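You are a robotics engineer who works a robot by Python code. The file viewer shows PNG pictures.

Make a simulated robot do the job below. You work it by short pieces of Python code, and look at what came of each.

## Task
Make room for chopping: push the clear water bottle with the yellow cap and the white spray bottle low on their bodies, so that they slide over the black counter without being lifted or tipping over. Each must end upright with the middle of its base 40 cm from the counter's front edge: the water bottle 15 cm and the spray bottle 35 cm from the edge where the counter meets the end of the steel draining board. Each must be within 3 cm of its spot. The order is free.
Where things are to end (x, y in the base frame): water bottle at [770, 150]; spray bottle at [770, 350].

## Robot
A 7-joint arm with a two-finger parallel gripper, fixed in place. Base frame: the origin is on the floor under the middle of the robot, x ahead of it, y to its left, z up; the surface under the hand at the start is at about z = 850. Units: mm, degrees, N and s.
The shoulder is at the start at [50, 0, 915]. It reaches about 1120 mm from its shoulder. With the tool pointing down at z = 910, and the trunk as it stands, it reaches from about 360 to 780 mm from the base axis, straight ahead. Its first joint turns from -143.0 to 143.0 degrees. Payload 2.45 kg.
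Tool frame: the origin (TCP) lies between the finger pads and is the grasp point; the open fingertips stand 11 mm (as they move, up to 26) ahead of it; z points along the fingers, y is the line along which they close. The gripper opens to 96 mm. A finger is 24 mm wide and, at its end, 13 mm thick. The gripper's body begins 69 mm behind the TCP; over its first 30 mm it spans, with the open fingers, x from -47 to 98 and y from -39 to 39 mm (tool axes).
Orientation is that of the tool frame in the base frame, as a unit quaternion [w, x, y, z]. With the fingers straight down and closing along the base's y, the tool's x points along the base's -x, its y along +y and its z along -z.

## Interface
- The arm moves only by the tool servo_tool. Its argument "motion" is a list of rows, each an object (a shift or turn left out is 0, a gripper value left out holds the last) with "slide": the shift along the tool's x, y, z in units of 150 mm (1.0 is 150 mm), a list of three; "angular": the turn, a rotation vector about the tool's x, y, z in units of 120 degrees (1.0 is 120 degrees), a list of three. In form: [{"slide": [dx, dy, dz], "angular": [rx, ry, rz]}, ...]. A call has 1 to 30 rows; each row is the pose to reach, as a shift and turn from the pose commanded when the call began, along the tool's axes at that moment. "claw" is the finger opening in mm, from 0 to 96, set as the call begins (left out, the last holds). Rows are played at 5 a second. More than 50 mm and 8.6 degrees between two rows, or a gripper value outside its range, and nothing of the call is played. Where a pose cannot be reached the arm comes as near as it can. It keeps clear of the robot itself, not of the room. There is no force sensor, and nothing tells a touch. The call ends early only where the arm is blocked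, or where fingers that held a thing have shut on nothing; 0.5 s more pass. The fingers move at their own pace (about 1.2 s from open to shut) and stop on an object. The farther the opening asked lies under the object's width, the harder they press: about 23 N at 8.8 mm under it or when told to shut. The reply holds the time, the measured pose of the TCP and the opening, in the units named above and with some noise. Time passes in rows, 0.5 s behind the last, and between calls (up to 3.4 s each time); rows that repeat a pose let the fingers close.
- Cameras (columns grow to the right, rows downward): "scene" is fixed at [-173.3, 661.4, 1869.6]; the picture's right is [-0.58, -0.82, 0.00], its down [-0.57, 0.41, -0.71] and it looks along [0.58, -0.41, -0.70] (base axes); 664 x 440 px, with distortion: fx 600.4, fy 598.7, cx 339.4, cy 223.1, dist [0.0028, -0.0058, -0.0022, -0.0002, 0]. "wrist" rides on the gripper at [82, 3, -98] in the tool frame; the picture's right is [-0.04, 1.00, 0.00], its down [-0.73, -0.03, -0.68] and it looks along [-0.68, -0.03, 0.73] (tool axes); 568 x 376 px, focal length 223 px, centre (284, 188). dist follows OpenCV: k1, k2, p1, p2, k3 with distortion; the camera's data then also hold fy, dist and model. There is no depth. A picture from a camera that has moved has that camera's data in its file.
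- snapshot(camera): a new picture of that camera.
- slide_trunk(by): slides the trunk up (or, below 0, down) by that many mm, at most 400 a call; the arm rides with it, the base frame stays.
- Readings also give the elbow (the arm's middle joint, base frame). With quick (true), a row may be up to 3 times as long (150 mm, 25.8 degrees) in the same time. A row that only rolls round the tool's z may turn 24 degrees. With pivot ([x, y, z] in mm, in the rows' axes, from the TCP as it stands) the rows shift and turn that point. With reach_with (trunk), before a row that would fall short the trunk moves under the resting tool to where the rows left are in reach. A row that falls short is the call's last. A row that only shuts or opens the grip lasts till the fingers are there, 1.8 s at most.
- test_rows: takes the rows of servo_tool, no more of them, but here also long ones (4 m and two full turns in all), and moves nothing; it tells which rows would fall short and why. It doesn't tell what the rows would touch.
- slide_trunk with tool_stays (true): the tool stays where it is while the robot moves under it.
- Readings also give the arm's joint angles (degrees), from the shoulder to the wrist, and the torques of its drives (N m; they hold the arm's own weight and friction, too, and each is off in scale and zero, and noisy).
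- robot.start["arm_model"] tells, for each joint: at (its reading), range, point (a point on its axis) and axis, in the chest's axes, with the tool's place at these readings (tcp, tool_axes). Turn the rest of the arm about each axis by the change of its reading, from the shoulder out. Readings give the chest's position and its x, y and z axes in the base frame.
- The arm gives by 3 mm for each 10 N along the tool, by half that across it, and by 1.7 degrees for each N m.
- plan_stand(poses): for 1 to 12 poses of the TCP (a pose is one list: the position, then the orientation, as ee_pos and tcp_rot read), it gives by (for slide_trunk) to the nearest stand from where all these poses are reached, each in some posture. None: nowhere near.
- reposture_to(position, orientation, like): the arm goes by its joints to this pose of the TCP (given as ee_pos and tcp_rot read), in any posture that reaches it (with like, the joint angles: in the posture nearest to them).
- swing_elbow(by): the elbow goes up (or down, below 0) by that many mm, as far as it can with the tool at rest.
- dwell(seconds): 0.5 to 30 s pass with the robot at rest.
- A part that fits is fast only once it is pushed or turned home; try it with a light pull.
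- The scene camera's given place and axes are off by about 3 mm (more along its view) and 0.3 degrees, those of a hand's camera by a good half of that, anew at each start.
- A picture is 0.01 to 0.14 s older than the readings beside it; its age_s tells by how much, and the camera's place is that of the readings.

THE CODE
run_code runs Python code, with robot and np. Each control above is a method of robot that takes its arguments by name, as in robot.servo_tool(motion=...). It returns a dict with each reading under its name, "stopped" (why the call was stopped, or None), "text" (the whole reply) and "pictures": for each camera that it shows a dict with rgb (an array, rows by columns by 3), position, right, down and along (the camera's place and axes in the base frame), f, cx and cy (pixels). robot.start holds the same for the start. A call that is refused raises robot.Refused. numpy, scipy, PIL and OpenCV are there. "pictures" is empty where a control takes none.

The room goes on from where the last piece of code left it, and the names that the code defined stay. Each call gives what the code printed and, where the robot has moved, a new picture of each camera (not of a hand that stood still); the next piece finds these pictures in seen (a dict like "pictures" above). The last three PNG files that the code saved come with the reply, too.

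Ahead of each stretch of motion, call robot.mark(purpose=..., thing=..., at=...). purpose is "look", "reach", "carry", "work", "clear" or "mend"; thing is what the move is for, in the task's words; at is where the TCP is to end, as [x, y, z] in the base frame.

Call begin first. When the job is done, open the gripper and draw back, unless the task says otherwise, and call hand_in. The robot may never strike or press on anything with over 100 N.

Request:
begin()

```text
The code runs in /workdir/runs/start0.
time_s: 0.0
ee_pos: [436.0, 390.0, 1122.9]
tcp_rot: [-0.001, 0.002, 1.0, 0.0]
grip_width: 96.2
joint angles: [-44.2, 10.3, -0.7, 14.0, 1.2, 31.1, 45.0]
joint torques: [0.16, -21.34, 0.49, -3.88, 0.07, -0.17, -0.06]
elbow: [271.2, 228.4, 1420.7]
trunk travel left (down, up): [-575.0, 65.0]
chest position: [0.9, 0.3, 999.7]
chest axes: [[1.0, -0.0002, 0.0], [0.0002, 1.0, -0.0002], [0.0, 0.0002, 1.0]]
at 0 s; pictures: scene, wrist
```

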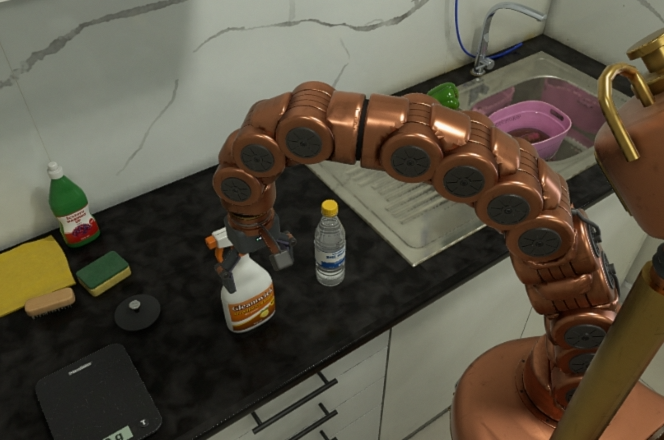

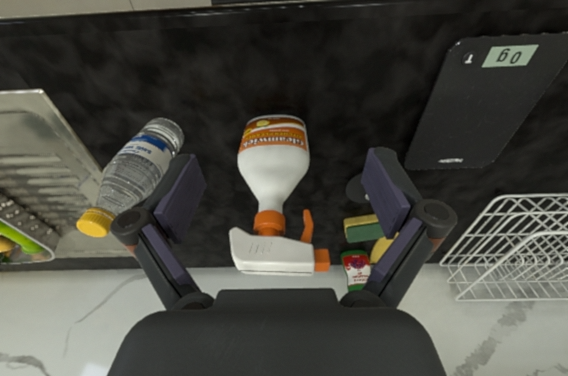

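```python
import numpy as np, cv2
from PIL import Image
s=robot.start
print(s.keys())
for k,v in s.items():
    if k not in('pictures',): print(k,v)
for c,p in s['pictures'].items():
    print(c,{k:v for k,v in p.items() if k!='rgb'})
    Image.fromarray(p['rgb']).resize((p['rgb'].shape[1]*2,p['rgb'].shape[0]*2),Image.LANCZOS).save(c+'0.png')
```

```text
dict_keys(['stopped', 'text', 'time_s', 'ee_pos', 'tcp_rot', 'grip_width', 'joint angles', 'joint torques', 'elbow', 'trunk travel left (down, up)', 'chest position', 'chest axes', 'pictures', 'arm_model'])
stopped None
text time_s: 0.0
ee_pos: [436.0, 390.0, 1122.9]
tcp_rot: [-0.001, 0.002, 1.0, 0.0]
grip_width: 96.2
joint angles: [-44.2, 10.3, -0.7, 14.0, 1.2, 31.1, 45.0]
joint torques: [0.16, -21.34, 0.49, -3.88, 0.07, -0.17, -0.06]
elbow: [271.2, 228.4, 1420.7]
trunk travel left (down, up): [-575.0, 65.0]
chest position: [0.9, 0.3, 999.7]
chest axes: [[1.0, -0.0002, 0.0], [0.0002, 1.0, -0.0002], [0.0, 0.0002, 1.0]]
time_s 0.0
ee_pos [436.0, 390.0, 1122.9]
tcp_rot [-0.001, 0.002, 1.0, 0.0]
grip_width 96.2
joint angles [-44.2, 10.3, -0.7, 14.0, 1.2, 31.1, 45.0]
joint torques [0.16, -21.34, 0.49, -3.88, 0.07, -0.17, -0.06]
elbow [271.2, 228.4, 1420.7]
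trunk travel left (down, up) [-575.0, 65.0]
chest position [0.9, 0.3, 999.7]
chest axes [[1.0, -0.0002, 0.0], [0.0002, 1.0, -0.0002], [0.0, 0.0002, 1.0]]
arm_model {'at': [-44.18, 10.29, -0.7, 13.96, 1.2, 31.1, 45.02], 'range': [[-141.0, 141.0], [-24.0, 37.0], [-36.0, 36.0], [-17.0, 37.0], [-164.0, 164.0], [-39.0, 39.0], [-172.0, 172.0]], 'point': [[50.0, -0.2, -84.9], [76.5, 25.5, 133.9], [127.2, 75.9, 253.5], [274.3, 227.4, 419.5], [323.5, 276.5, 423.5], [436.3, 389.2, 334.9], [436.3, 389.2, 274.9]], 'axis': [[0.0, 0.0002, -1.0], [-2.0909, 2.1513, 0.0005], [1.2309, 1.1966, -1.0262], [-2.8228, 2.8328, -0.0827], [0.7064, 0.7055, 0.0575], [-2.1201, 2.1225, 0.0009], [-0.0004, 0.0, -1.0]], 'slides': [False, False, False, False, False, False, False], 'tcp': [436.2, 389.2, 123.3], 'tool_axes': [[-1.0, 0.001, 0.0004], [0.001, 1.0, 0.0], [-0.0004, 0.0, -1.0]]}
scene {'position': array([-173.3,  661.4, 1869.6]), 'right': array([-0.5778, -0.8161,  0.    ]), 'down': array([-0.5723,  0.4052, -0.713 ]), 'along': array([ 0.5819, -0.412 , -0.7012]), 'f': 600.4, 'cx': 339.4, 'cy': 223.1, 'fy': 598.7, 'dist': array([ 0.0028, -0.0058, -0.0022, -0.0002,  0.    ]), 'model': 'radial', 'age_s': 0.026}
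wrist {'position': array([ 353.5,  392. , 1221. ]), 'right': array([ 4.220e-02,  9.991e-01, -8.000e-04]), 'down': array([ 0.7339, -0.0305,  0.6785]), 'along': array([ 0.6779, -0.0292, -0.7346]), 'f': 223.0, 'cx': 284.0, 'cy': 188.0, 'age_s': 0.031}
at 0 s; pictures: scene0.png, wrist0.png
```

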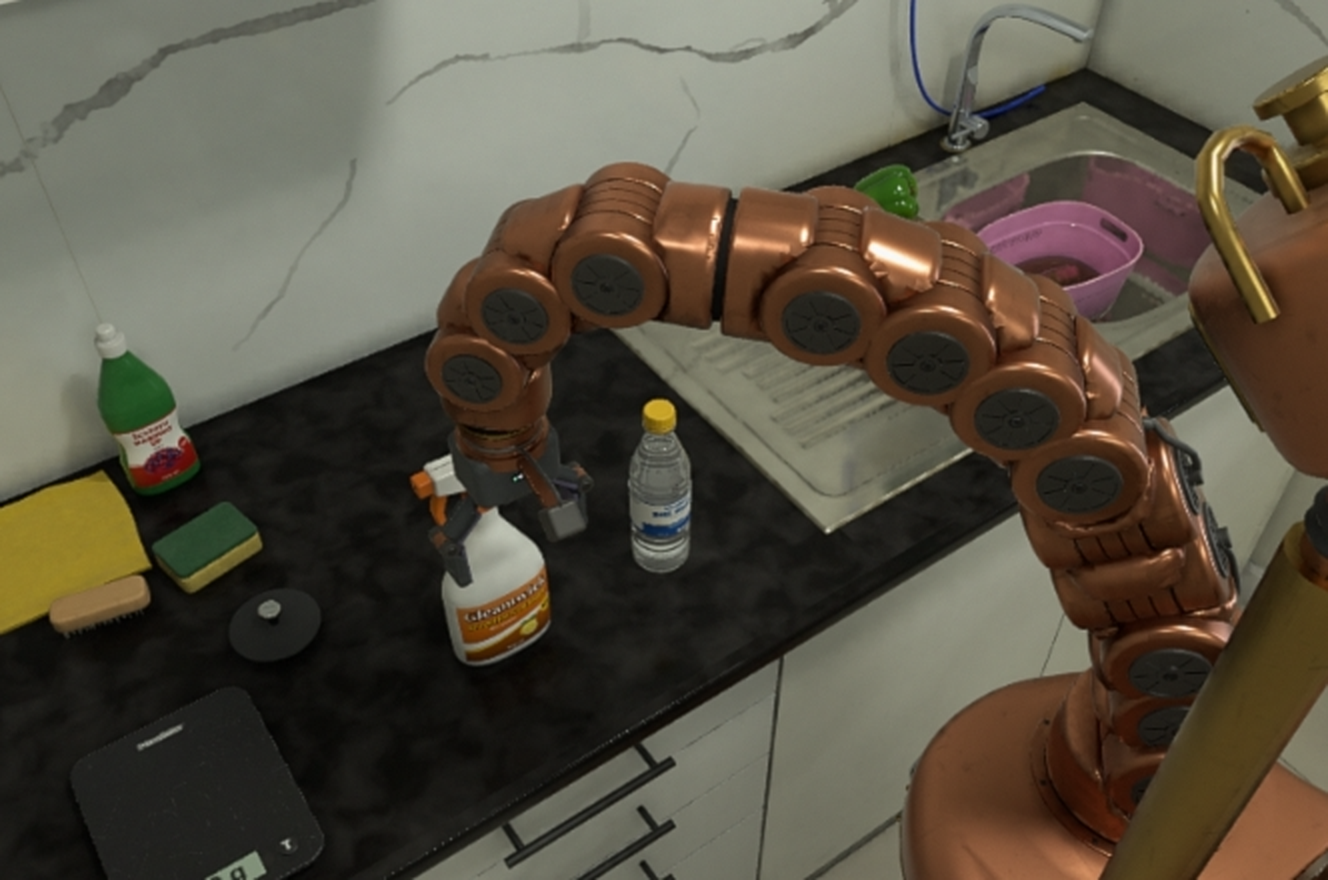

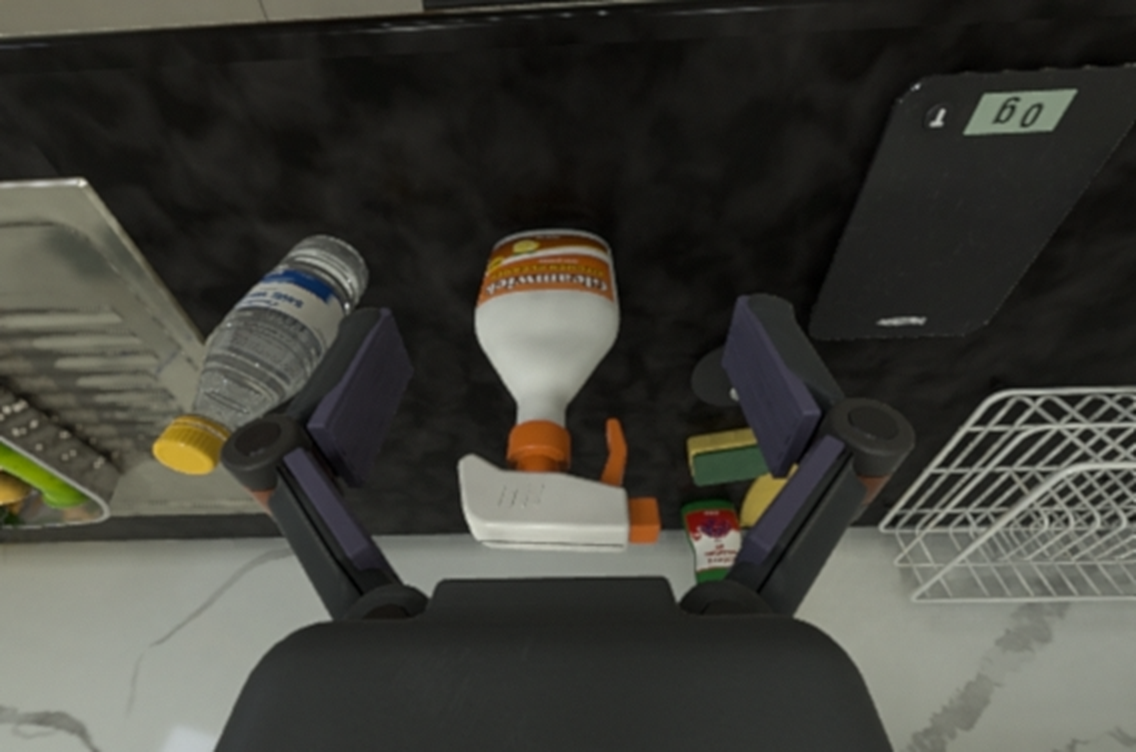

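```python
from scipy.spatial.transform import Rotation as R
def ray(p,u,v):
    if 'dist' in p and p['dist'] is not None:
        K=np.array([[p['f'],0,p['cx']],[0,p.get('fy',p['f']),p['cy']],[0,0,1]])
        x,y=cv2.undistortPoints(np.array([[[u,v]]],float),K,np.array(p['dist']))[0,0]
    else:
        x=(u-p['cx'])/p['f'];y=(v-p['cy'])/p['f']
    d=x*np.array(p['right'])+y*np.array(p['down'])+np.array(p['along'])
    return np.array(p['position']),d/np.linalg.norm(d)
def onz(p,u,v,z=850):
    o,d=ray(p,u,v);return o+d*(z-o[2])/d[2]
def proj(p,P):
    P=np.atleast_2d(P).astype(float)-p['position']
    c=np.c_[P@p['right'],P@p['down'],P@p['along']]
    K=np.array([[p['f'],0,p['cx']],[0,p.get('fy',p['f']),p['cy']],[0,0,1]])
    return cv2.projectPoints(c,np.zeros(3),np.zeros(3),K,np.array(p.get('dist',np.zeros(5)),float))[0][:,0]
def tri(*obs):
    A=np.zeros((3,3));b=np.zeros(3);rs=[]
    for p,u,v in obs:
        o,d=ray(p,u,v);M=np.eye(3)-np.outer(d,d);A+=M;b+=M@o;rs.append((o,M))
    X=np.linalg.solve(A,b)
    return X,[np.linalg.norm(M@(X-o)) for o,M in rs]
def crop(p,x0,y0,x1,y1,k,name,pts=None,gain=1.0,gamma=1.0):
    im=p['rgb'][y0:y1,x0:x1].astype(float)
    im=np.clip(255*(im/255)**gamma*gain,0,255).astype(np.uint8)
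    im=cv2.resize(im,None,fx=k,fy=k,interpolation=cv2.INTER_CUBIC)
    for x in range((x0//10+1)*10,x1,10):
        X=int((x-x0+.5)*k);cv2.line(im,(X,0),(X,6),(0,255,255),1)
        if x%20==0: cv2.putText(im,str(x),(X-12,18),0,.4,(0,255,255),1)
    for y in range((y0//10+1)*10,y1,10):
        Y=int((y-y0+.5)*k);cv2.line(im,(0,Y),(6,Y),(0,255,255),1)
        if y%20==0: cv2.putText(im,str(y),(8,Y+4),0,.4,(0,255,255),1)
    if pts is not None:
        for u,v in proj(p,pts):
            if abs(u)<5000 and abs(v)<5000: cv2.circle(im,(int((u-x0+.5)*k),int((v-y0+.5)*k)),1,(255,0,0),-1)
    Image.fromarray(im).save(name)
S0=s['pictures']['scene'];W0=s['pictures']['wrist']
crop(S0,190,185,370,345,6,'a.png',gamma=.7)
crop(W0,60,95,340,285,4,'b.png',gamma=.7)
print('cap',tri((S0,329.5,205),(W0,92,225)))
print('board corner',tri((S0,414,265.5),(W0,41,89.5)),onz(S0,414,265.5),onz(W0,41,89.5))
print('board edge',onz(S0,307,166))
print('front edge',onz(S0,400,319),onz(S0,250,407),onz(W0,200,10))
print('back',onz(S0,150,190),onz(W0,200,267))
print('lid',onz(S0,137,313),'sponge',onz(S0,131,274),onz(S0,94,297),'scale',onz(S0,121,343,865),onz(S0,162,425,865))
```

```text
cap (array([ 535.54464248,  181.27098175, 1075.24268416]), [np.float64(2.0781524102389435), np.float64(2.0781524102389195)])
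board corner (array([459.38078339,   8.5621572 , 859.95362688]), [np.float64(2.0724505547232717), np.float64(2.072450554723104)]) [463.5107232    3.97759074 850.        ] [463.98195353  -4.49226276 850.        ]
board edge [901.61628195   6.73200724 850.        ]
front edge [366.49595299 124.49343294 850.        ] [371.47313014 477.91210515 850.        ] [375.65751528 281.15570206 850.        ]
back [1052.04638716  388.73769914  850.        ] [1046.02349812   79.27564775  850.        ]
lid [697.59364885 565.73726429 850.        ] sponge [808.30545811 535.36243102 850.        ] [791.64712845 624.89752761 850.        ] scale [632.53527094 621.30049912 865.        ] [423.05946167 625.48896947 865.        ]
at 0 s; pictures: a.png, b.png
```

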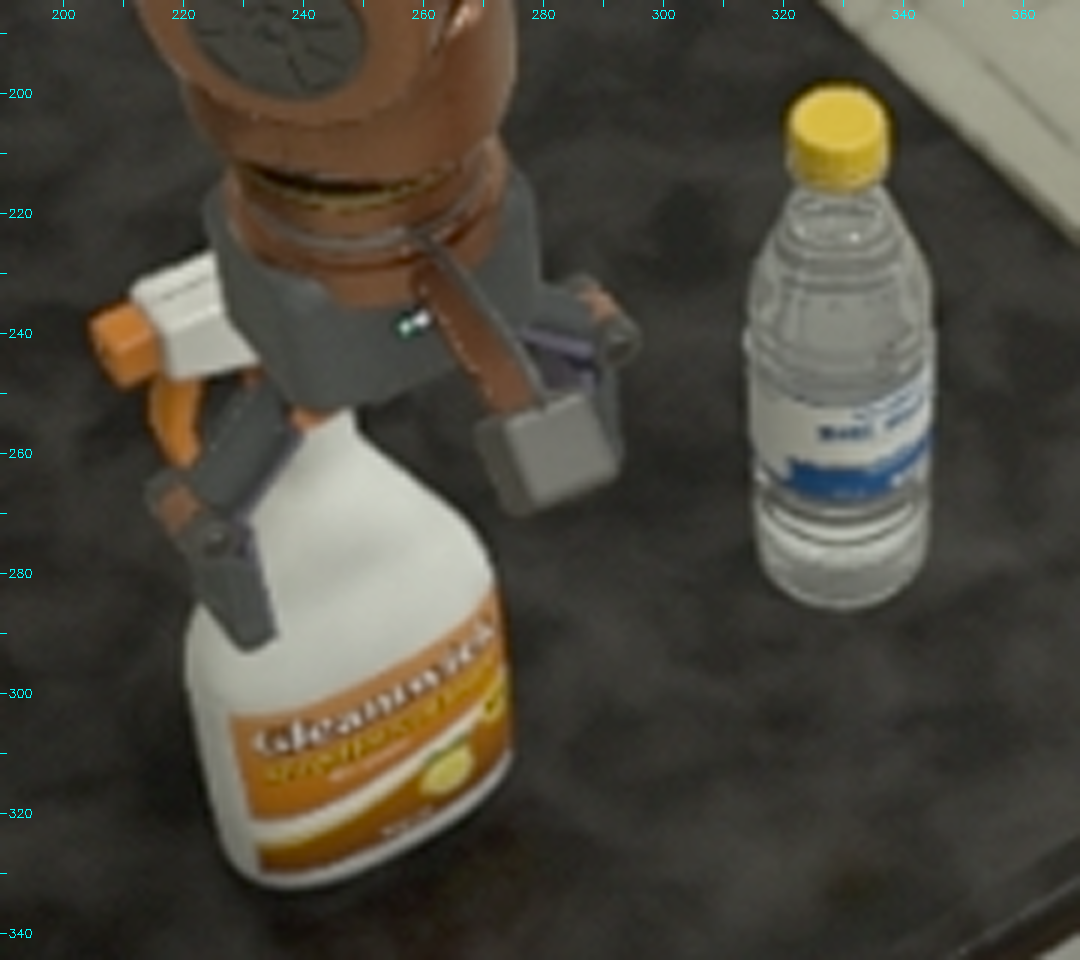

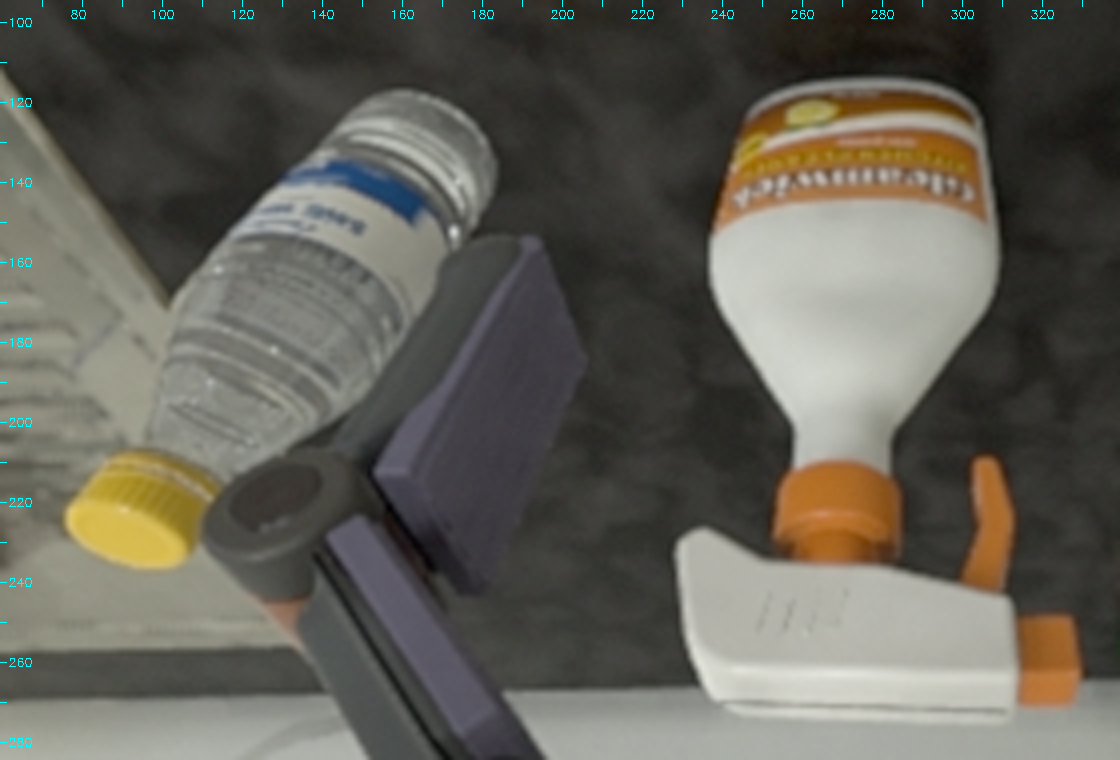

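```python
print('cap',tri((S0,329,205),(W0,91.5,228)))
print('water base front',onz(S0,330,285.5), 'wrist',onz(W0,172,120),onz(W0,160,116.5),onz(W0,183,135))
print('nozzle',tri((S0,207,241),(W0,329,261)))
print('lemon',tri((S0,263.5,313),(W0,262,122.5)))
for u,v in [(227,327),(233,331.5),(240,332),(250,329),(262,323),(270,317),(274,312)]: print(onz(S0,u,v))
for u,v in [(246,122),(252,117),(262,114),(275,113.5),(290,114.5),(300,118),(305,123)]: print('w',onz(W0,u,v))
def circ(x,y,z,a,b=None,yaw=0,n=40,e=2):
    b=a if b is None else b
    t=np.linspace(0,2*np.pi,n,endpoint=False)
    X=a*np.sign(np.cos(t))*abs(np.cos(t))**(2/e);Y=b*np.sign(np.sin(t))*abs(np.sin(t))**(2/e)
    c,s_=np.cos(np.radians(yaw)),np.sin(np.radians(yaw))
    return np.c_[x+c*X-s_*Y,y+s_*X+c*Y,np.full(n,z)]
pts=np.vstack([circ(538,180,z,r) for z,r in[(852,30),(900,32),(990,32),(1075,15)]]+[circ(540,365,z,a,b,e=2.6) for z,a,b in[(852,30,52),(960,30,54),(1060,17,17)]])
crop(S0,190,185,370,345,6,'a.png',pts,gamma=.7)
crop(W0,60,95,340,285,4,'b.png',pts,gamma=.7)
```

```text
cap (array([ 533.15299649,  184.88286369, 1079.95953249]), [np.float64(1.075827614612493), np.float64(1.075827614612352)])
water base front [525.12756629 192.11994149 850.        ] wrist [524.16453974 186.338659   850.        ] [516.88707888 167.85879733 850.        ] [554.16926295 195.43393717 850.        ]
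nozzle (array([ 558.20821336,  428.54121285, 1106.92692922]), [np.float64(0.9321212902716847), np.float64(0.9321212902716148)])
lemon (array([533.20820369, 349.26134508, 861.07578493]), [np.float64(4.240009983990773), np.float64(4.240009983990672)])
[556.59882745 428.17785878 850.        ]
[539.5077414  423.41722905 850.        ]
[530.14977013 412.3229163  850.        ]
[524.88085461 391.97542103 850.        ]
[523.7662707 364.274226  850.       ]
[527.45481472 342.9089663  850.        ]
[533.81811075 329.39779459 850.        ]
w [533.39230144 316.46390023 850.        ]
w [524.52948477 328.43384079 850.        ]
w [519.81110402 346.51970401 850.        ]
w [519.85421658 369.0998979  850.        ]
w [522.74622825 394.99443681 850.        ]
w [529.89211569 412.38077621 850.        ]
w [539.69022185 421.35383204 850.        ]
at 0 s; pictures: a.png, b.png
```

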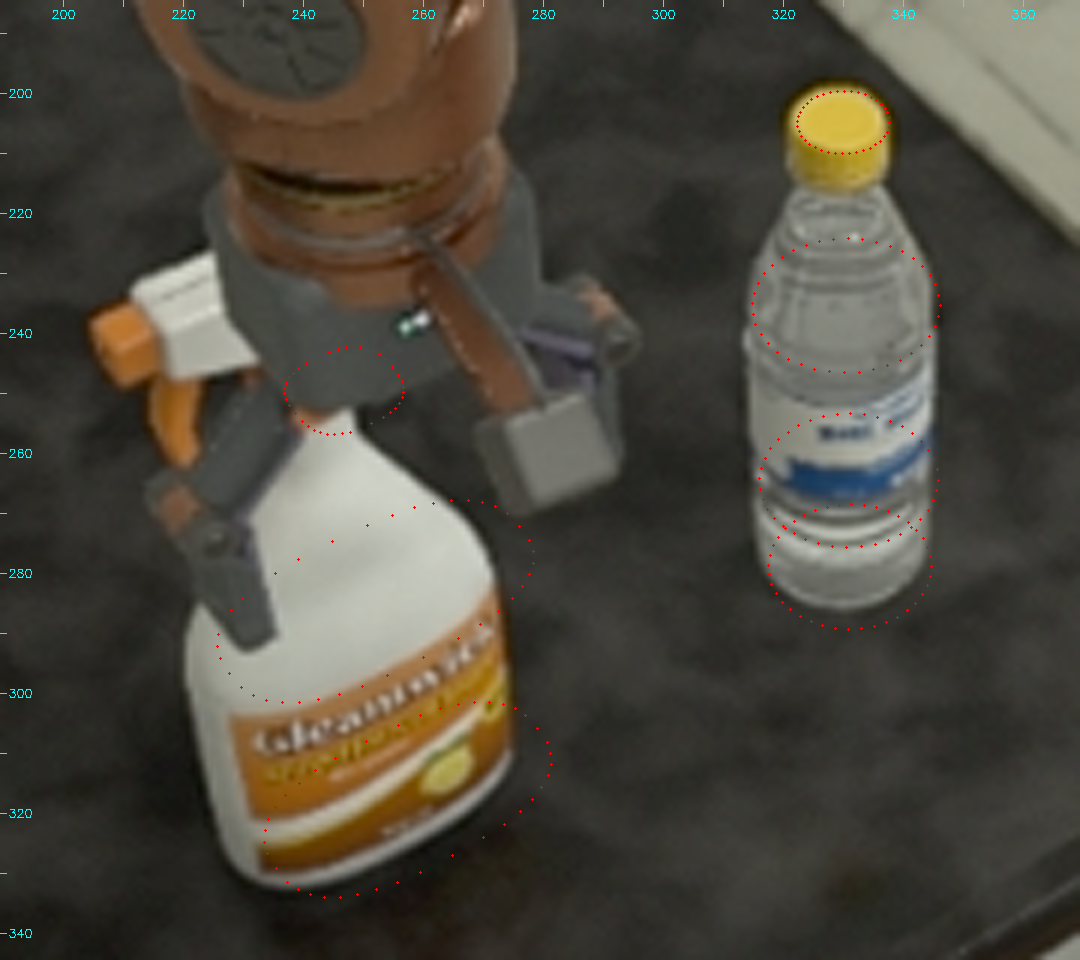

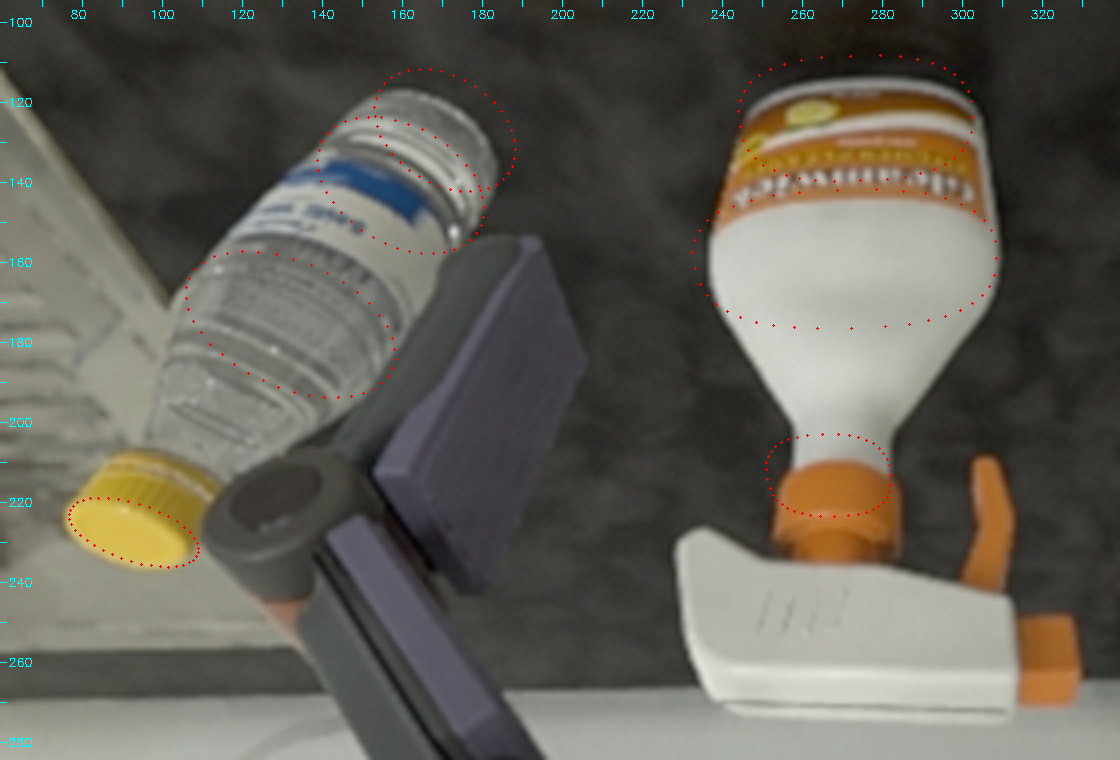

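```python
pts=np.vstack([circ(547,177,z,r) for z,r in[(852,28),(865,32),(900,32),(990,32),(1068,16)]]+[circ(551,372,z,a,b,yaw=-3,e=2.6) for z,a,b in[(852,29,52),(865,31,55),(955,31,55),(1060,17,17)]])
crop(S0,190,185,370,345,6,'a.png',pts,gamma=.7)
crop(W0,60,95,340,285,4,'b.png',pts,gamma=.7)
def ori(tilt,yaw):
    R0=np.array([[-1,0,0],[0,1,0],[0,0,-1.]]).T
    return R.from_euler('z',yaw,degrees=True)*R.from_euler('y',-tilt,degrees=True)*R.from_matrix(R0)
def q(r): x=r.as_quat();return [float(x[3]),float(x[0]),float(x[1]),float(x[2])]
def fromq(w): return R.from_quat([w[1],w[2],w[3],w[0]])
print(ori(40,0).as_matrix())
for t in (30,35,40):
    P=[[475,380,885]+q(ori(t,-5.7)),[720,355,885]+q(ori(t,-5.7)),[470,186,885]+q(ori(t,-7)),[720,156,885]+q(ori(t,-7))]
    print(t,robot.plan_stand(poses=P)['text'])
```

```text
[[-0.76604444  0.          0.64278761]
 [ 0.          1.          0.        ]
 [-0.64278761  0.         -0.76604444]]
30 by: 0.0
35 by: 0.0
40 by: -100.0
at 0 s; pictures: scene, wrist, a.png, b.png
```

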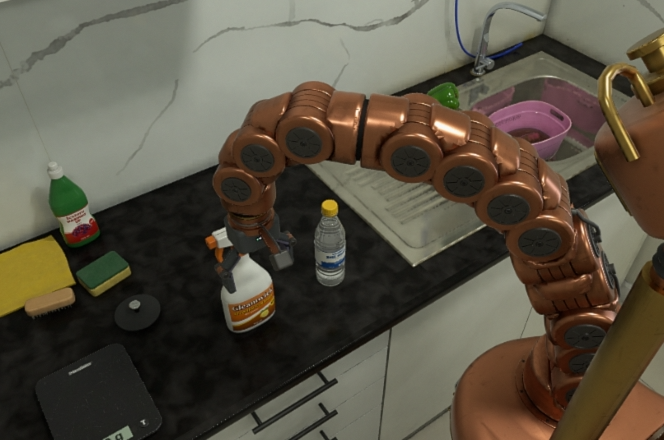

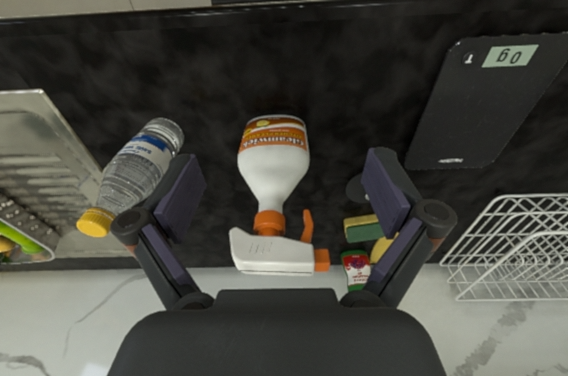

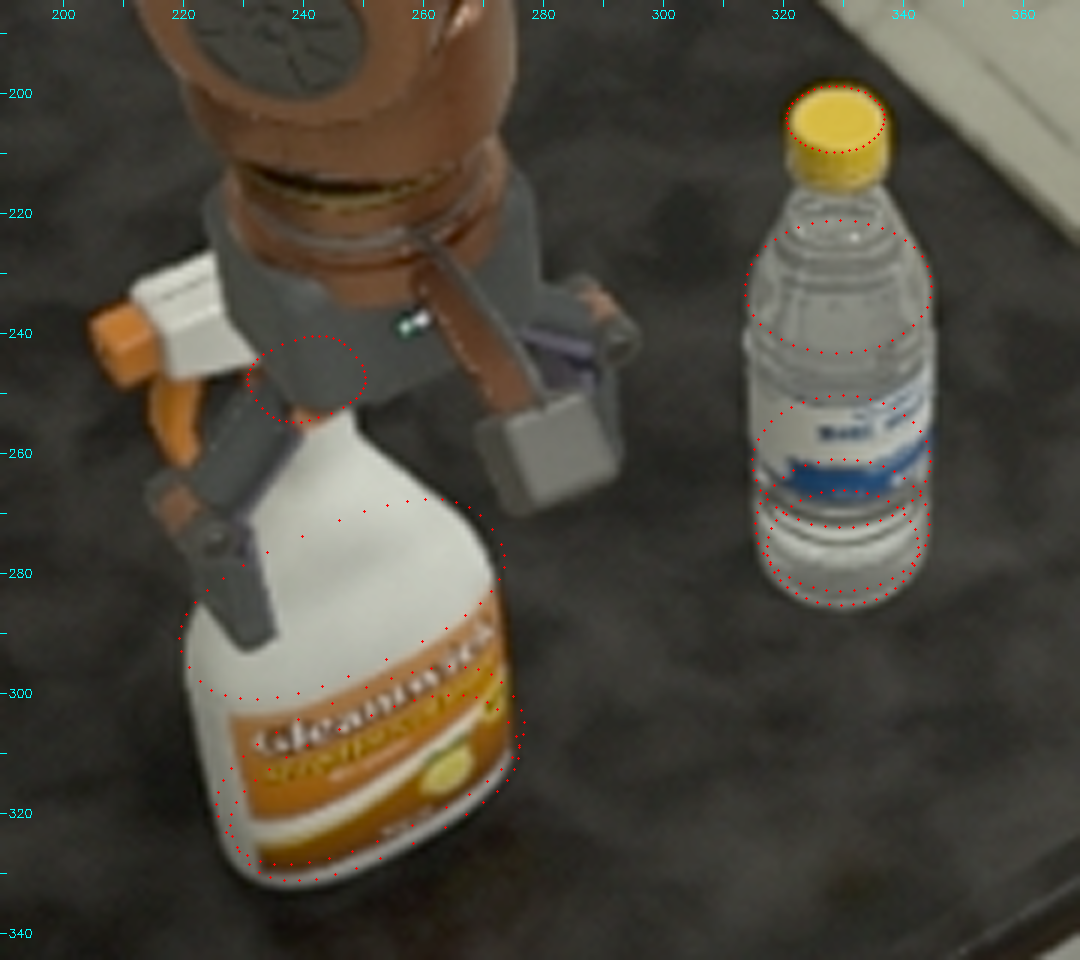

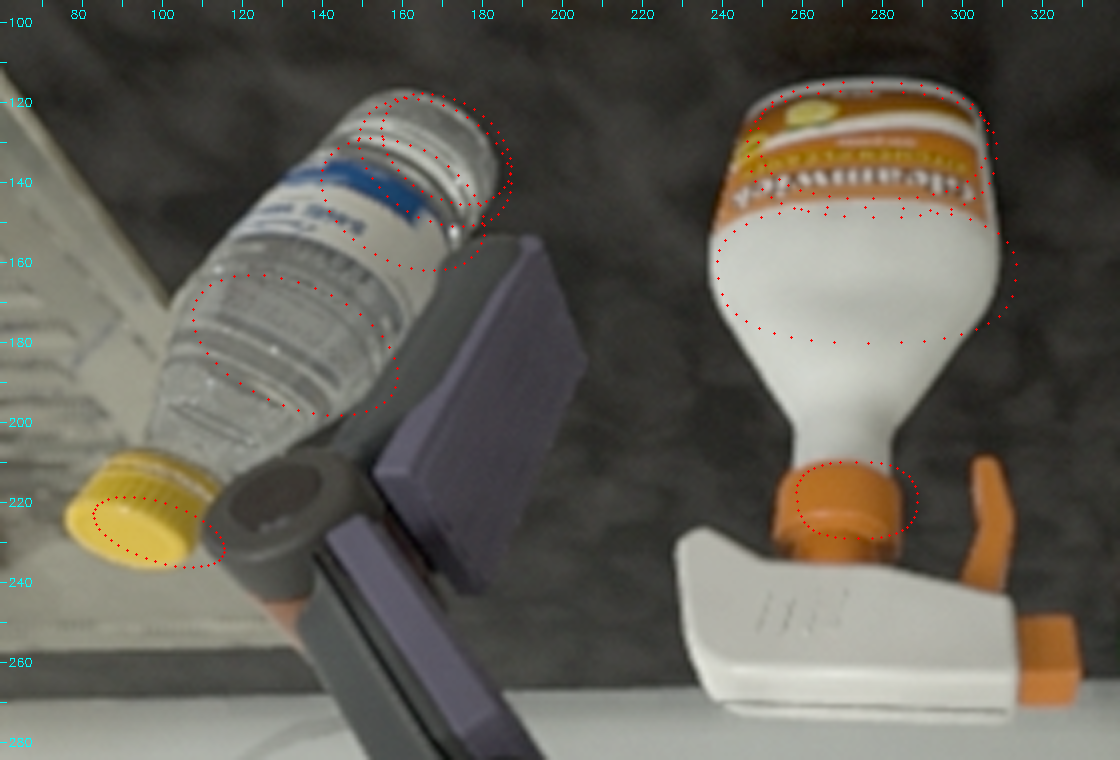

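```python
from scipy.spatial.transform import Slerp
cur=[np.array(s['ee_pos'],float),fromq(s['tcp_rot'])]
def rows(poses,base=None):
    p0,r0=base or cur
    return [dict(slide=(r0.inv().apply(np.array(p,float)-p0)/150).tolist(),angular=(np.degrees((r0.inv()*r).as_rotvec())/120).tolist()) for p,r in poses]
for t in (35,):
    path=[([445,386,1000],ori(t*.6,-3)),([470,380,888],ori(t,-5.7)),([600,367,885],ori(t,-5.7)),([720,355,885],ori(t,-5.7)),([520,340,900],ori(t,-6)),([465,260,900],ori(t,-6)),([470,184,885],ori(t,-6.4)),([600,169,885],ori(t,-6.4)),([722,155,885],ori(t,-6.4)),([620,170,980],ori(t,-6.4))]
    r=robot.test_rows(motion=rows(path));print(r['text'])
```

```text
every row is in reach
at 0 s; pictures: scene, wrist
```

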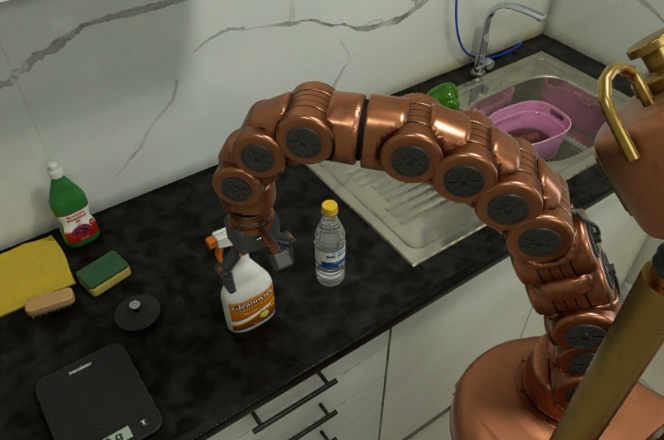

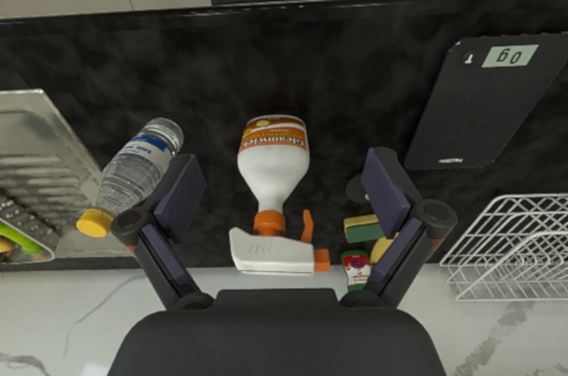

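```python
def ease(n):
    t=np.arange(1,n+1)/n
    return t*t*(3-2*t)
def play(poses,claw=None):
    global cur,last
    kw={} if claw is None else dict(claw=claw)
    last=robot.servo_tool(motion=rows(poses),**kw)
    print(last['stopped'],last['text'])
    if last['stopped'] is None and np.linalg.norm(np.array(last['ee_pos'])-poses[-1][0])<5:
        cur=[np.array(poses[-1][0],float),poses[-1][1]]
    else:
        cur=[np.array(last['ee_pos'],float),fromq(last['tcp_rot'])]
    return last
def bez(C,t):
    C=[np.array(c,float) for c in C]
    while len(C)>1: C=[a*(1-t)+b*t for a,b in zip(C,C[1:])]
    return C[0]
def curve(C,r1,ts):
    sl=Slerp([0,1],R.concatenate([cur[1],r1]))
    return [(bez([cur[0]]+list(C),t),sl(min(t,1))) for t in ts]
goal=[472,379.5,891]
robot.mark(purpose='reach',thing='white spray bottle',at=goal)
r=play(curve([[436,384,930],goal],ori(35,-5.5),ease(15)),claw=50)
```

```text
None time_s: 3.4
ee_pos: [471.7, 378.9, 891.5]
tcp_rot: [0.301, 0.043, 0.953, -0.015]
grip_width: 49.6
joint angles: [-41.0, 11.3, -23.9, 26.4, 8.9, 7.6, 72.1]
joint torques: [-0.01, -19.83, 3.37, -1.87, -0.3, -0.49, -0.08]
elbow: [175.6, 333.7, 1262.8]
joints allow a turn about the tool's z of: [120.0, -290.0]
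trunk travel left (down, up): [-575.0, 65.0]
chest position: [0.9, 0.4, 999.7]
chest axes: [[1.0, 0.0, 0.0], [0.0, 1.0, -0.0003], [0.0, 0.0003, 1.0]]
at 3 s; pictures: scene, wrist
```

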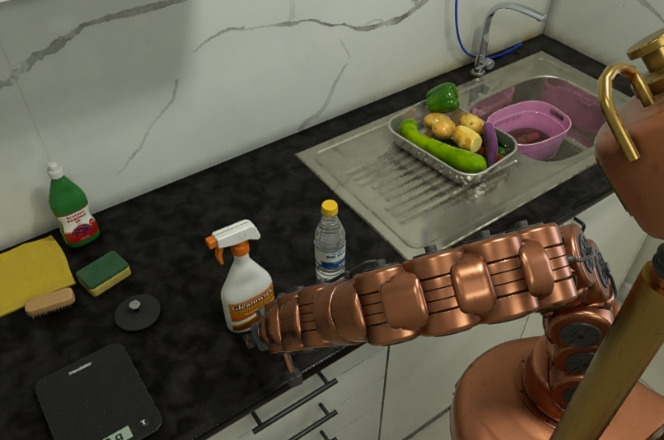

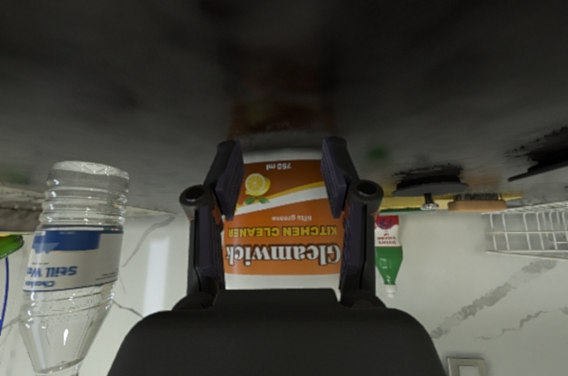

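```python
S1,W1=seen['scene'],seen['wrist']
def water(x,y): return np.vstack([circ(x,y,z,r) for z,r in[(850,27),(862,32),(900,32),(990,32),(1068,16)]])
def spray(x,y,yaw): return np.vstack([circ(x,y,z,a,b,yaw=yaw,e=2.6) for z,a,b in[(850,28,51),(862,31,55),(950,31,55),(1060,17,17)]])
pts=np.vstack([water(546,175),spray(549,372,-2)])
crop(S1,190,185,370,345,6,'a.png',pts,gamma=.7)
crop(W1,0,110,420,376,3,'b.png',pts,gamma=.7)
print(W1['position'])
```

```text
[348.9 392.4 924.5]
at 3 s; pictures: a.png, b.png
```

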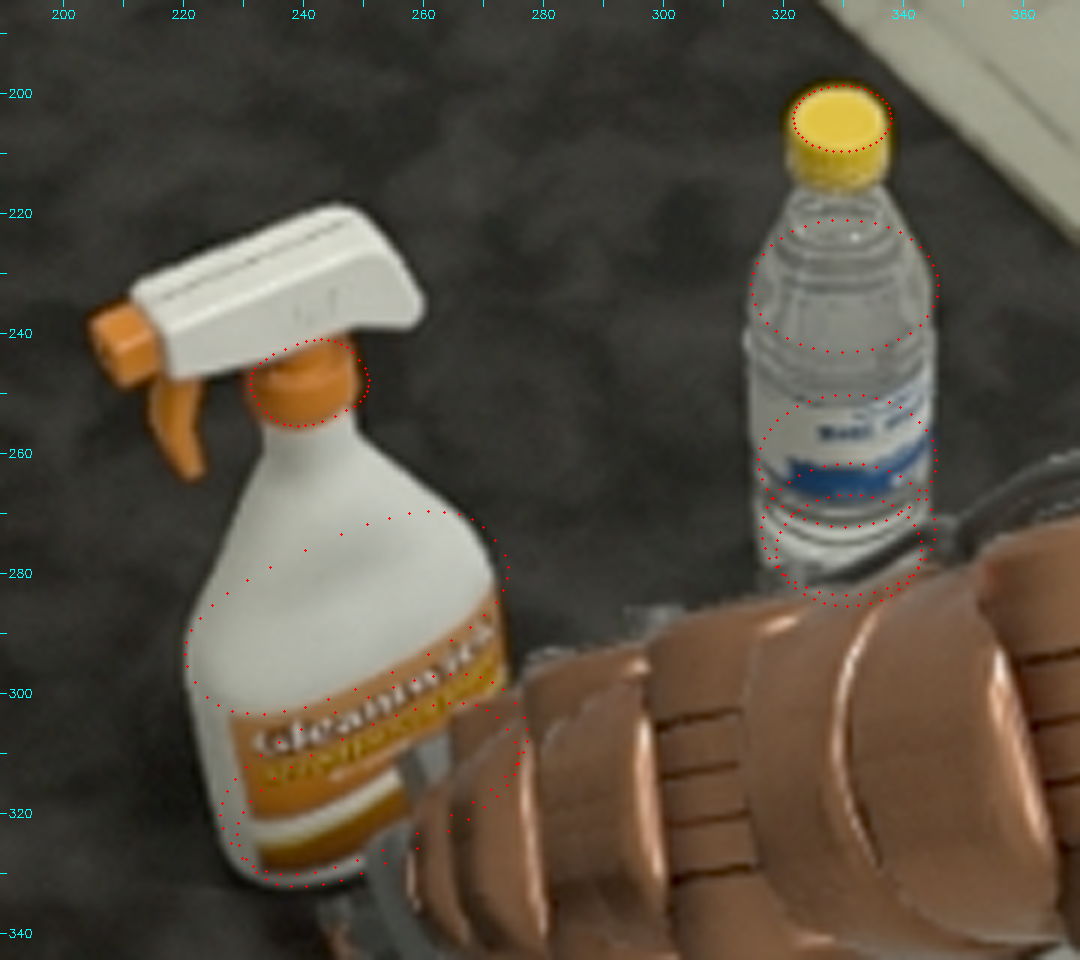

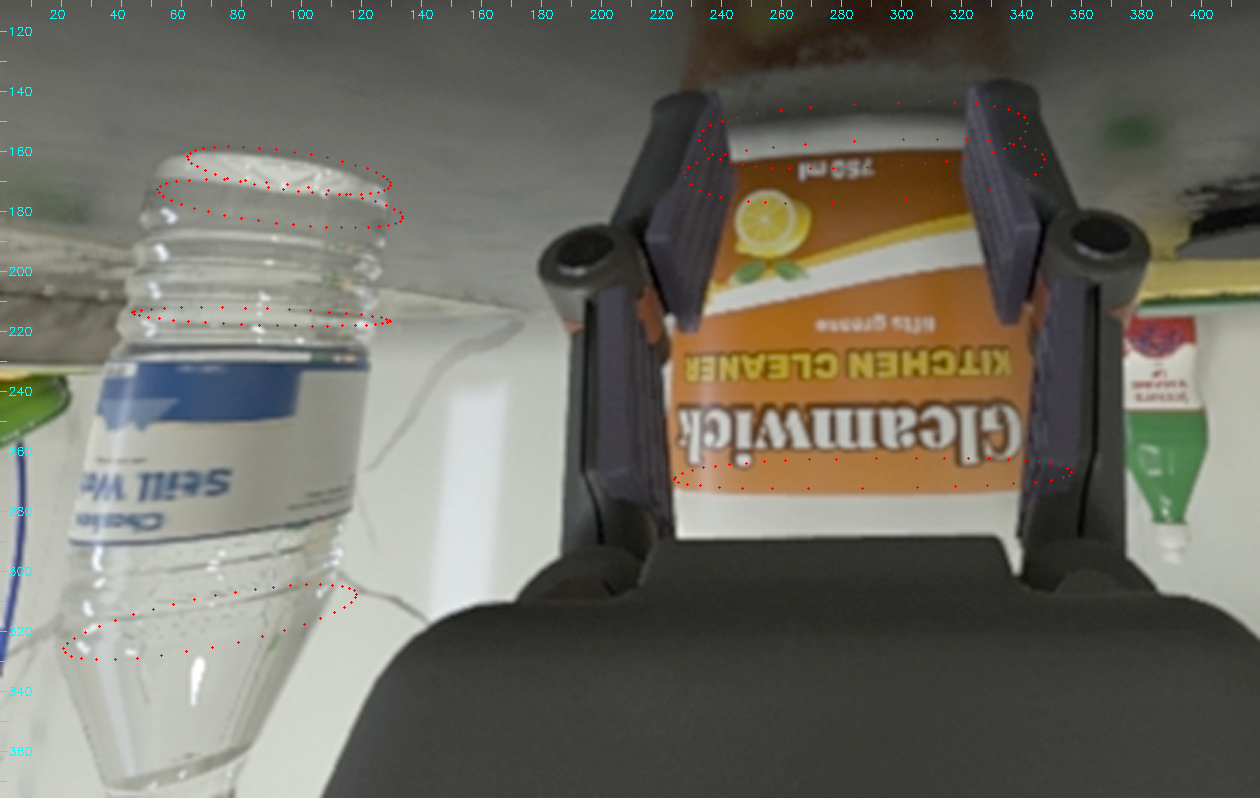

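```python
def trap(n,a,b):
    v=np.ones(n);v[:a]=(np.arange(a)+1)/(a+1);v[n-b:]=((np.arange(b)+1)/(b+1))[::-1]
    t=np.cumsum(v);return t/t[-1]
goal=np.array([620,364.3,888])
robot.mark(purpose='work',thing='white spray bottle',at=[718,355,888])
r=play(curve([[521,374,887],[571,369,888],goal],ori(35,-5.5),trap(21,6,3)))
```

```text
None time_s: 8.1
ee_pos: [619.5, 363.6, 888.6]
tcp_rot: [0.301, 0.043, 0.953, -0.015]
grip_width: 50.0
joint angles: [-18.3, 15.1, -23.9, 19.2, -0.6, 10.4, 66.6]
joint torques: [0.35, -20.37, 6.07, -1.91, -0.42, 0.35, -0.06]
elbow: [314.1, 294.2, 1240.2]
joints allow a turn about the tool's z of: [110.0, -260.0]
trunk travel left (down, up): [-575.0, 65.0]
chest position: [0.8, 0.3, 999.7]
chest axes: [[1.0, 0.0, 0.0001], [0.0, 1.0, -0.0002], [-0.0001, 0.0002, 1.0]]
at 8 s; pictures: scene, wrist
```

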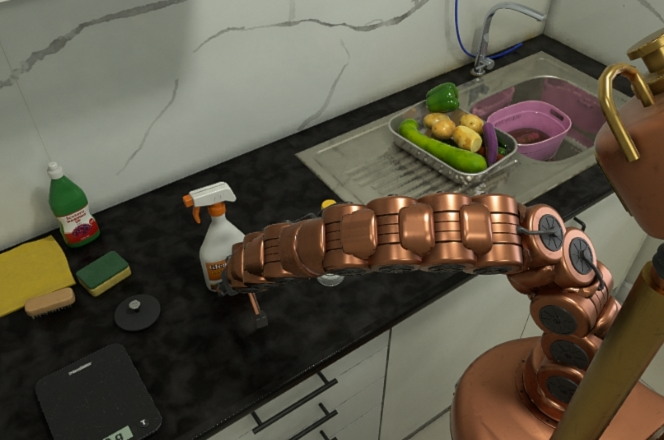

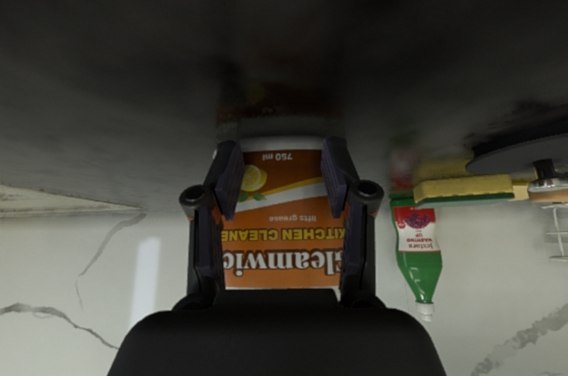

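```python
S2,W2=seen['scene'],seen['wrist']
pts=np.vstack([water(547,176),spray(669,359,-5)])
crop(S2,170,165,350,325,6,'a.png',pts,gamma=.7)
def blob(p,box,kind):
    x0,y0,x1,y1=box;h=cv2.cvtColor(p['rgb'][y0:y1,x0:x1],cv2.COLOR_RGB2HSV)
    lo,hi={'o':(5,20),'y':(20,35)}[kind]
    m=((h[...,0]>=lo)&(h[...,0]<hi)&(h[...,1]>130)&(h[...,2]>70)).astype(np.uint8)
    n,l,st,c=cv2.connectedComponentsWithStats(m)
    return [(c[i]+[x0,y0],st[i,4]) for i in range(1,n) if st[i,4]>15]
for S in (S1,S2):
    for c,a in blob(S,(170,165,300,270),'o'): print(c,a,onz(S,*c,1060))
    print()
```

```text
[214.88444444 248.03111111] 225 [ 577.45793023  411.25513401 1060.        ]
[240.97979798 248.76262626] 198 [ 548.06136163  372.84950218 1060.        ]

[187.66 200.37] 100 [ 726.65736017  395.83799654 1060.        ]
[216.92146597 209.27225131] 191 [ 669.50569001  360.05553271 1060.        ]
[196.17777778 213.61111111] 90 [ 681.69167765  398.85011474 1060.        ]
[282.82179342 241.59250851] 881 [ 519.23302924  300.31708004 1060.        ]
[251.11392405 237.03797468] 79 [ 563.75120955  342.73059328 1060.        ]
[252.69382022 253.53932584] 356 [ 525.1255812   361.14627923 1060.        ]
[237.90960452 257.71186441] 177 [ 531.59156845  388.16236452 1060.        ]
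[263.  253.5] 16 [ 514.3355504   345.71284858 1060.        ]
[214.04225352 264.        ] 71 [ 542.811671    430.53003793 1060.        ]
[274.64948454 266.11340206] 97 [ 475.57170129  344.17539098 1060.        ]
[220.75 268.15] 20 [ 526.95651726  425.28030763 1060.        ]
at 8 s; pictures: a.png
```

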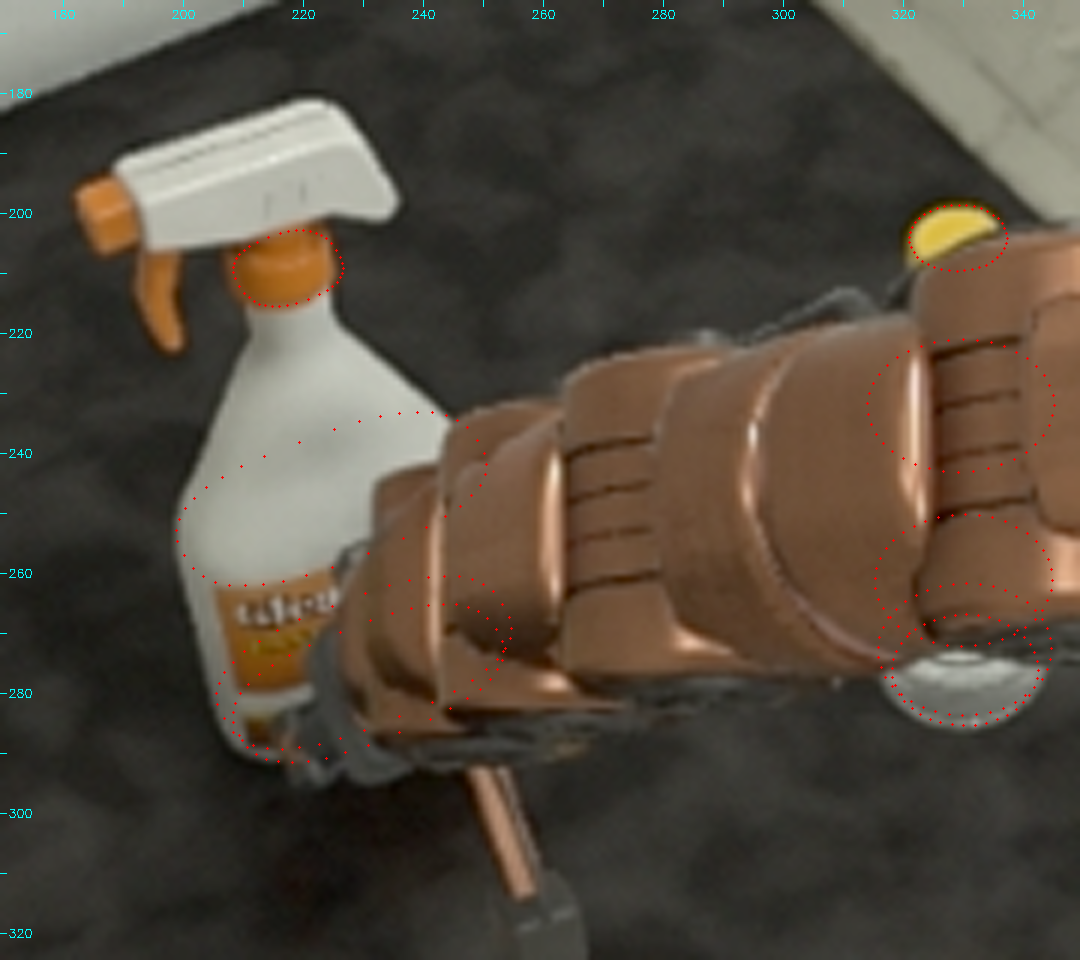

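```python
goal=np.array([720.5,355,888])
robot.mark(purpose='work',thing='white spray bottle',at=goal.tolist())
r=play(curve([goal],ori(35,-5.5),trap(15,3,4)))
```

```text
None time_s: 11.6
ee_pos: [720.0, 354.8, 889.9]
tcp_rot: [0.301, 0.046, 0.952, -0.016]
grip_width: 50.0
joint angles: [-7.3, 20.0, -22.1, 11.9, -11.9, 15.0, 63.7]
joint torques: [0.75, -21.86, 5.95, -3.41, -0.89, -1.92, -0.01]
elbow: [408.2, 254.4, 1208.1]
joints allow a turn about the tool's z of: [100.0, -240.0]
trunk travel left (down, up): [-575.0, 65.0]
chest position: [0.8, 0.3, 999.7]
chest axes: [[1.0, 0.0, 0.0001], [0.0, 1.0, -0.0002], [-0.0001, 0.0002, 1.0]]
at 12 s; pictures: scene, wrist
```

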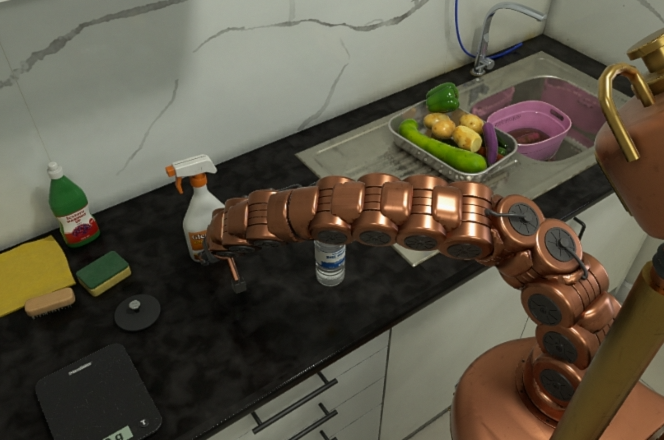

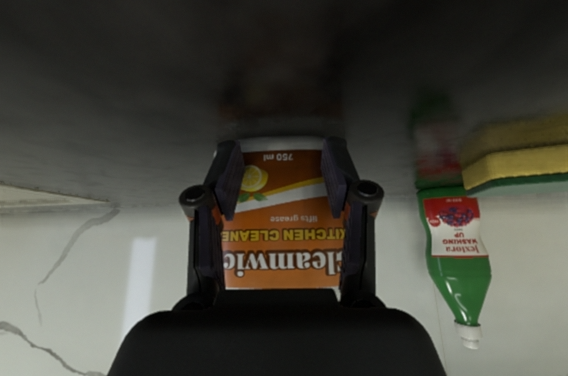

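```python
S3,W3=seen['scene'],seen['wrist']
pts=np.vstack([water(547,176),spray(770,350,-5)])
crop(S3,150,140,350,300,5,'a.png',pts,gamma=.7)
for c,a in blob(S3,(150,140,215,205),'o'): print(c,a,onz(S3,*c,1060))
wb=np.array([546.5,175]);d=np.array([770,150])-wb;d/=np.linalg.norm(d);yw=np.degrees(np.arctan2(d[1],d[0]));print(yw)
pre=np.r_[wb-72*d,888]
path=curve([[560,372,905],[420,380,905],[440,200,895],pre],ori(35,yw),trap(22,5,6))
for p,_ in path: print(p.round(),np.linalg.norm(p[:2]-wb).round())
end=np.r_[np.array([770,150])-48*d,886]
print(robot.test_rows(motion=rows(path+[((pre+end)/2,ori(35,yw)),(end,ori(35,yw))]))['text'])
```

```text
[170.12328767 170.79452055] 73 [ 833.22245     386.02044236 1060.        ]
[198.87283237 180.10982659] 173 [ 770.7017082   349.91438079 1060.        ]
[178.71794872 184.44871795] 78 [ 782.02393579  389.84513923 1060.        ]
-6.382393392719461
[714. 356. 889.] 246.0
[701. 357. 890.] 239.0
[682. 359. 892.] 228.0
[657. 361. 894.] 216.0
[628. 362. 896.] 204.0
[595. 361. 898.] 192.0
[564. 358. 900.] 184.0
[537. 352. 900.] 177.0
[514. 342. 901.] 171.0
[494. 330. 901.] 164.0
[479. 315. 900.] 156.0
[467. 298. 899.] 146.0
[459. 279. 898.] 136.0
[455. 259. 897.] 124.0
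[454. 239. 895.] 113.0
[456. 220. 893.] 101.0
[459. 205. 892.] 92.0
[464. 195. 891.] 85.0
[468. 189. 889.] 80.0
[471. 185. 889.] 76.0
[474. 184. 888.] 73.0
[475. 183. 888.] 72.0
every row is in reach
at 12 s; pictures: scene, wrist, a.png
```

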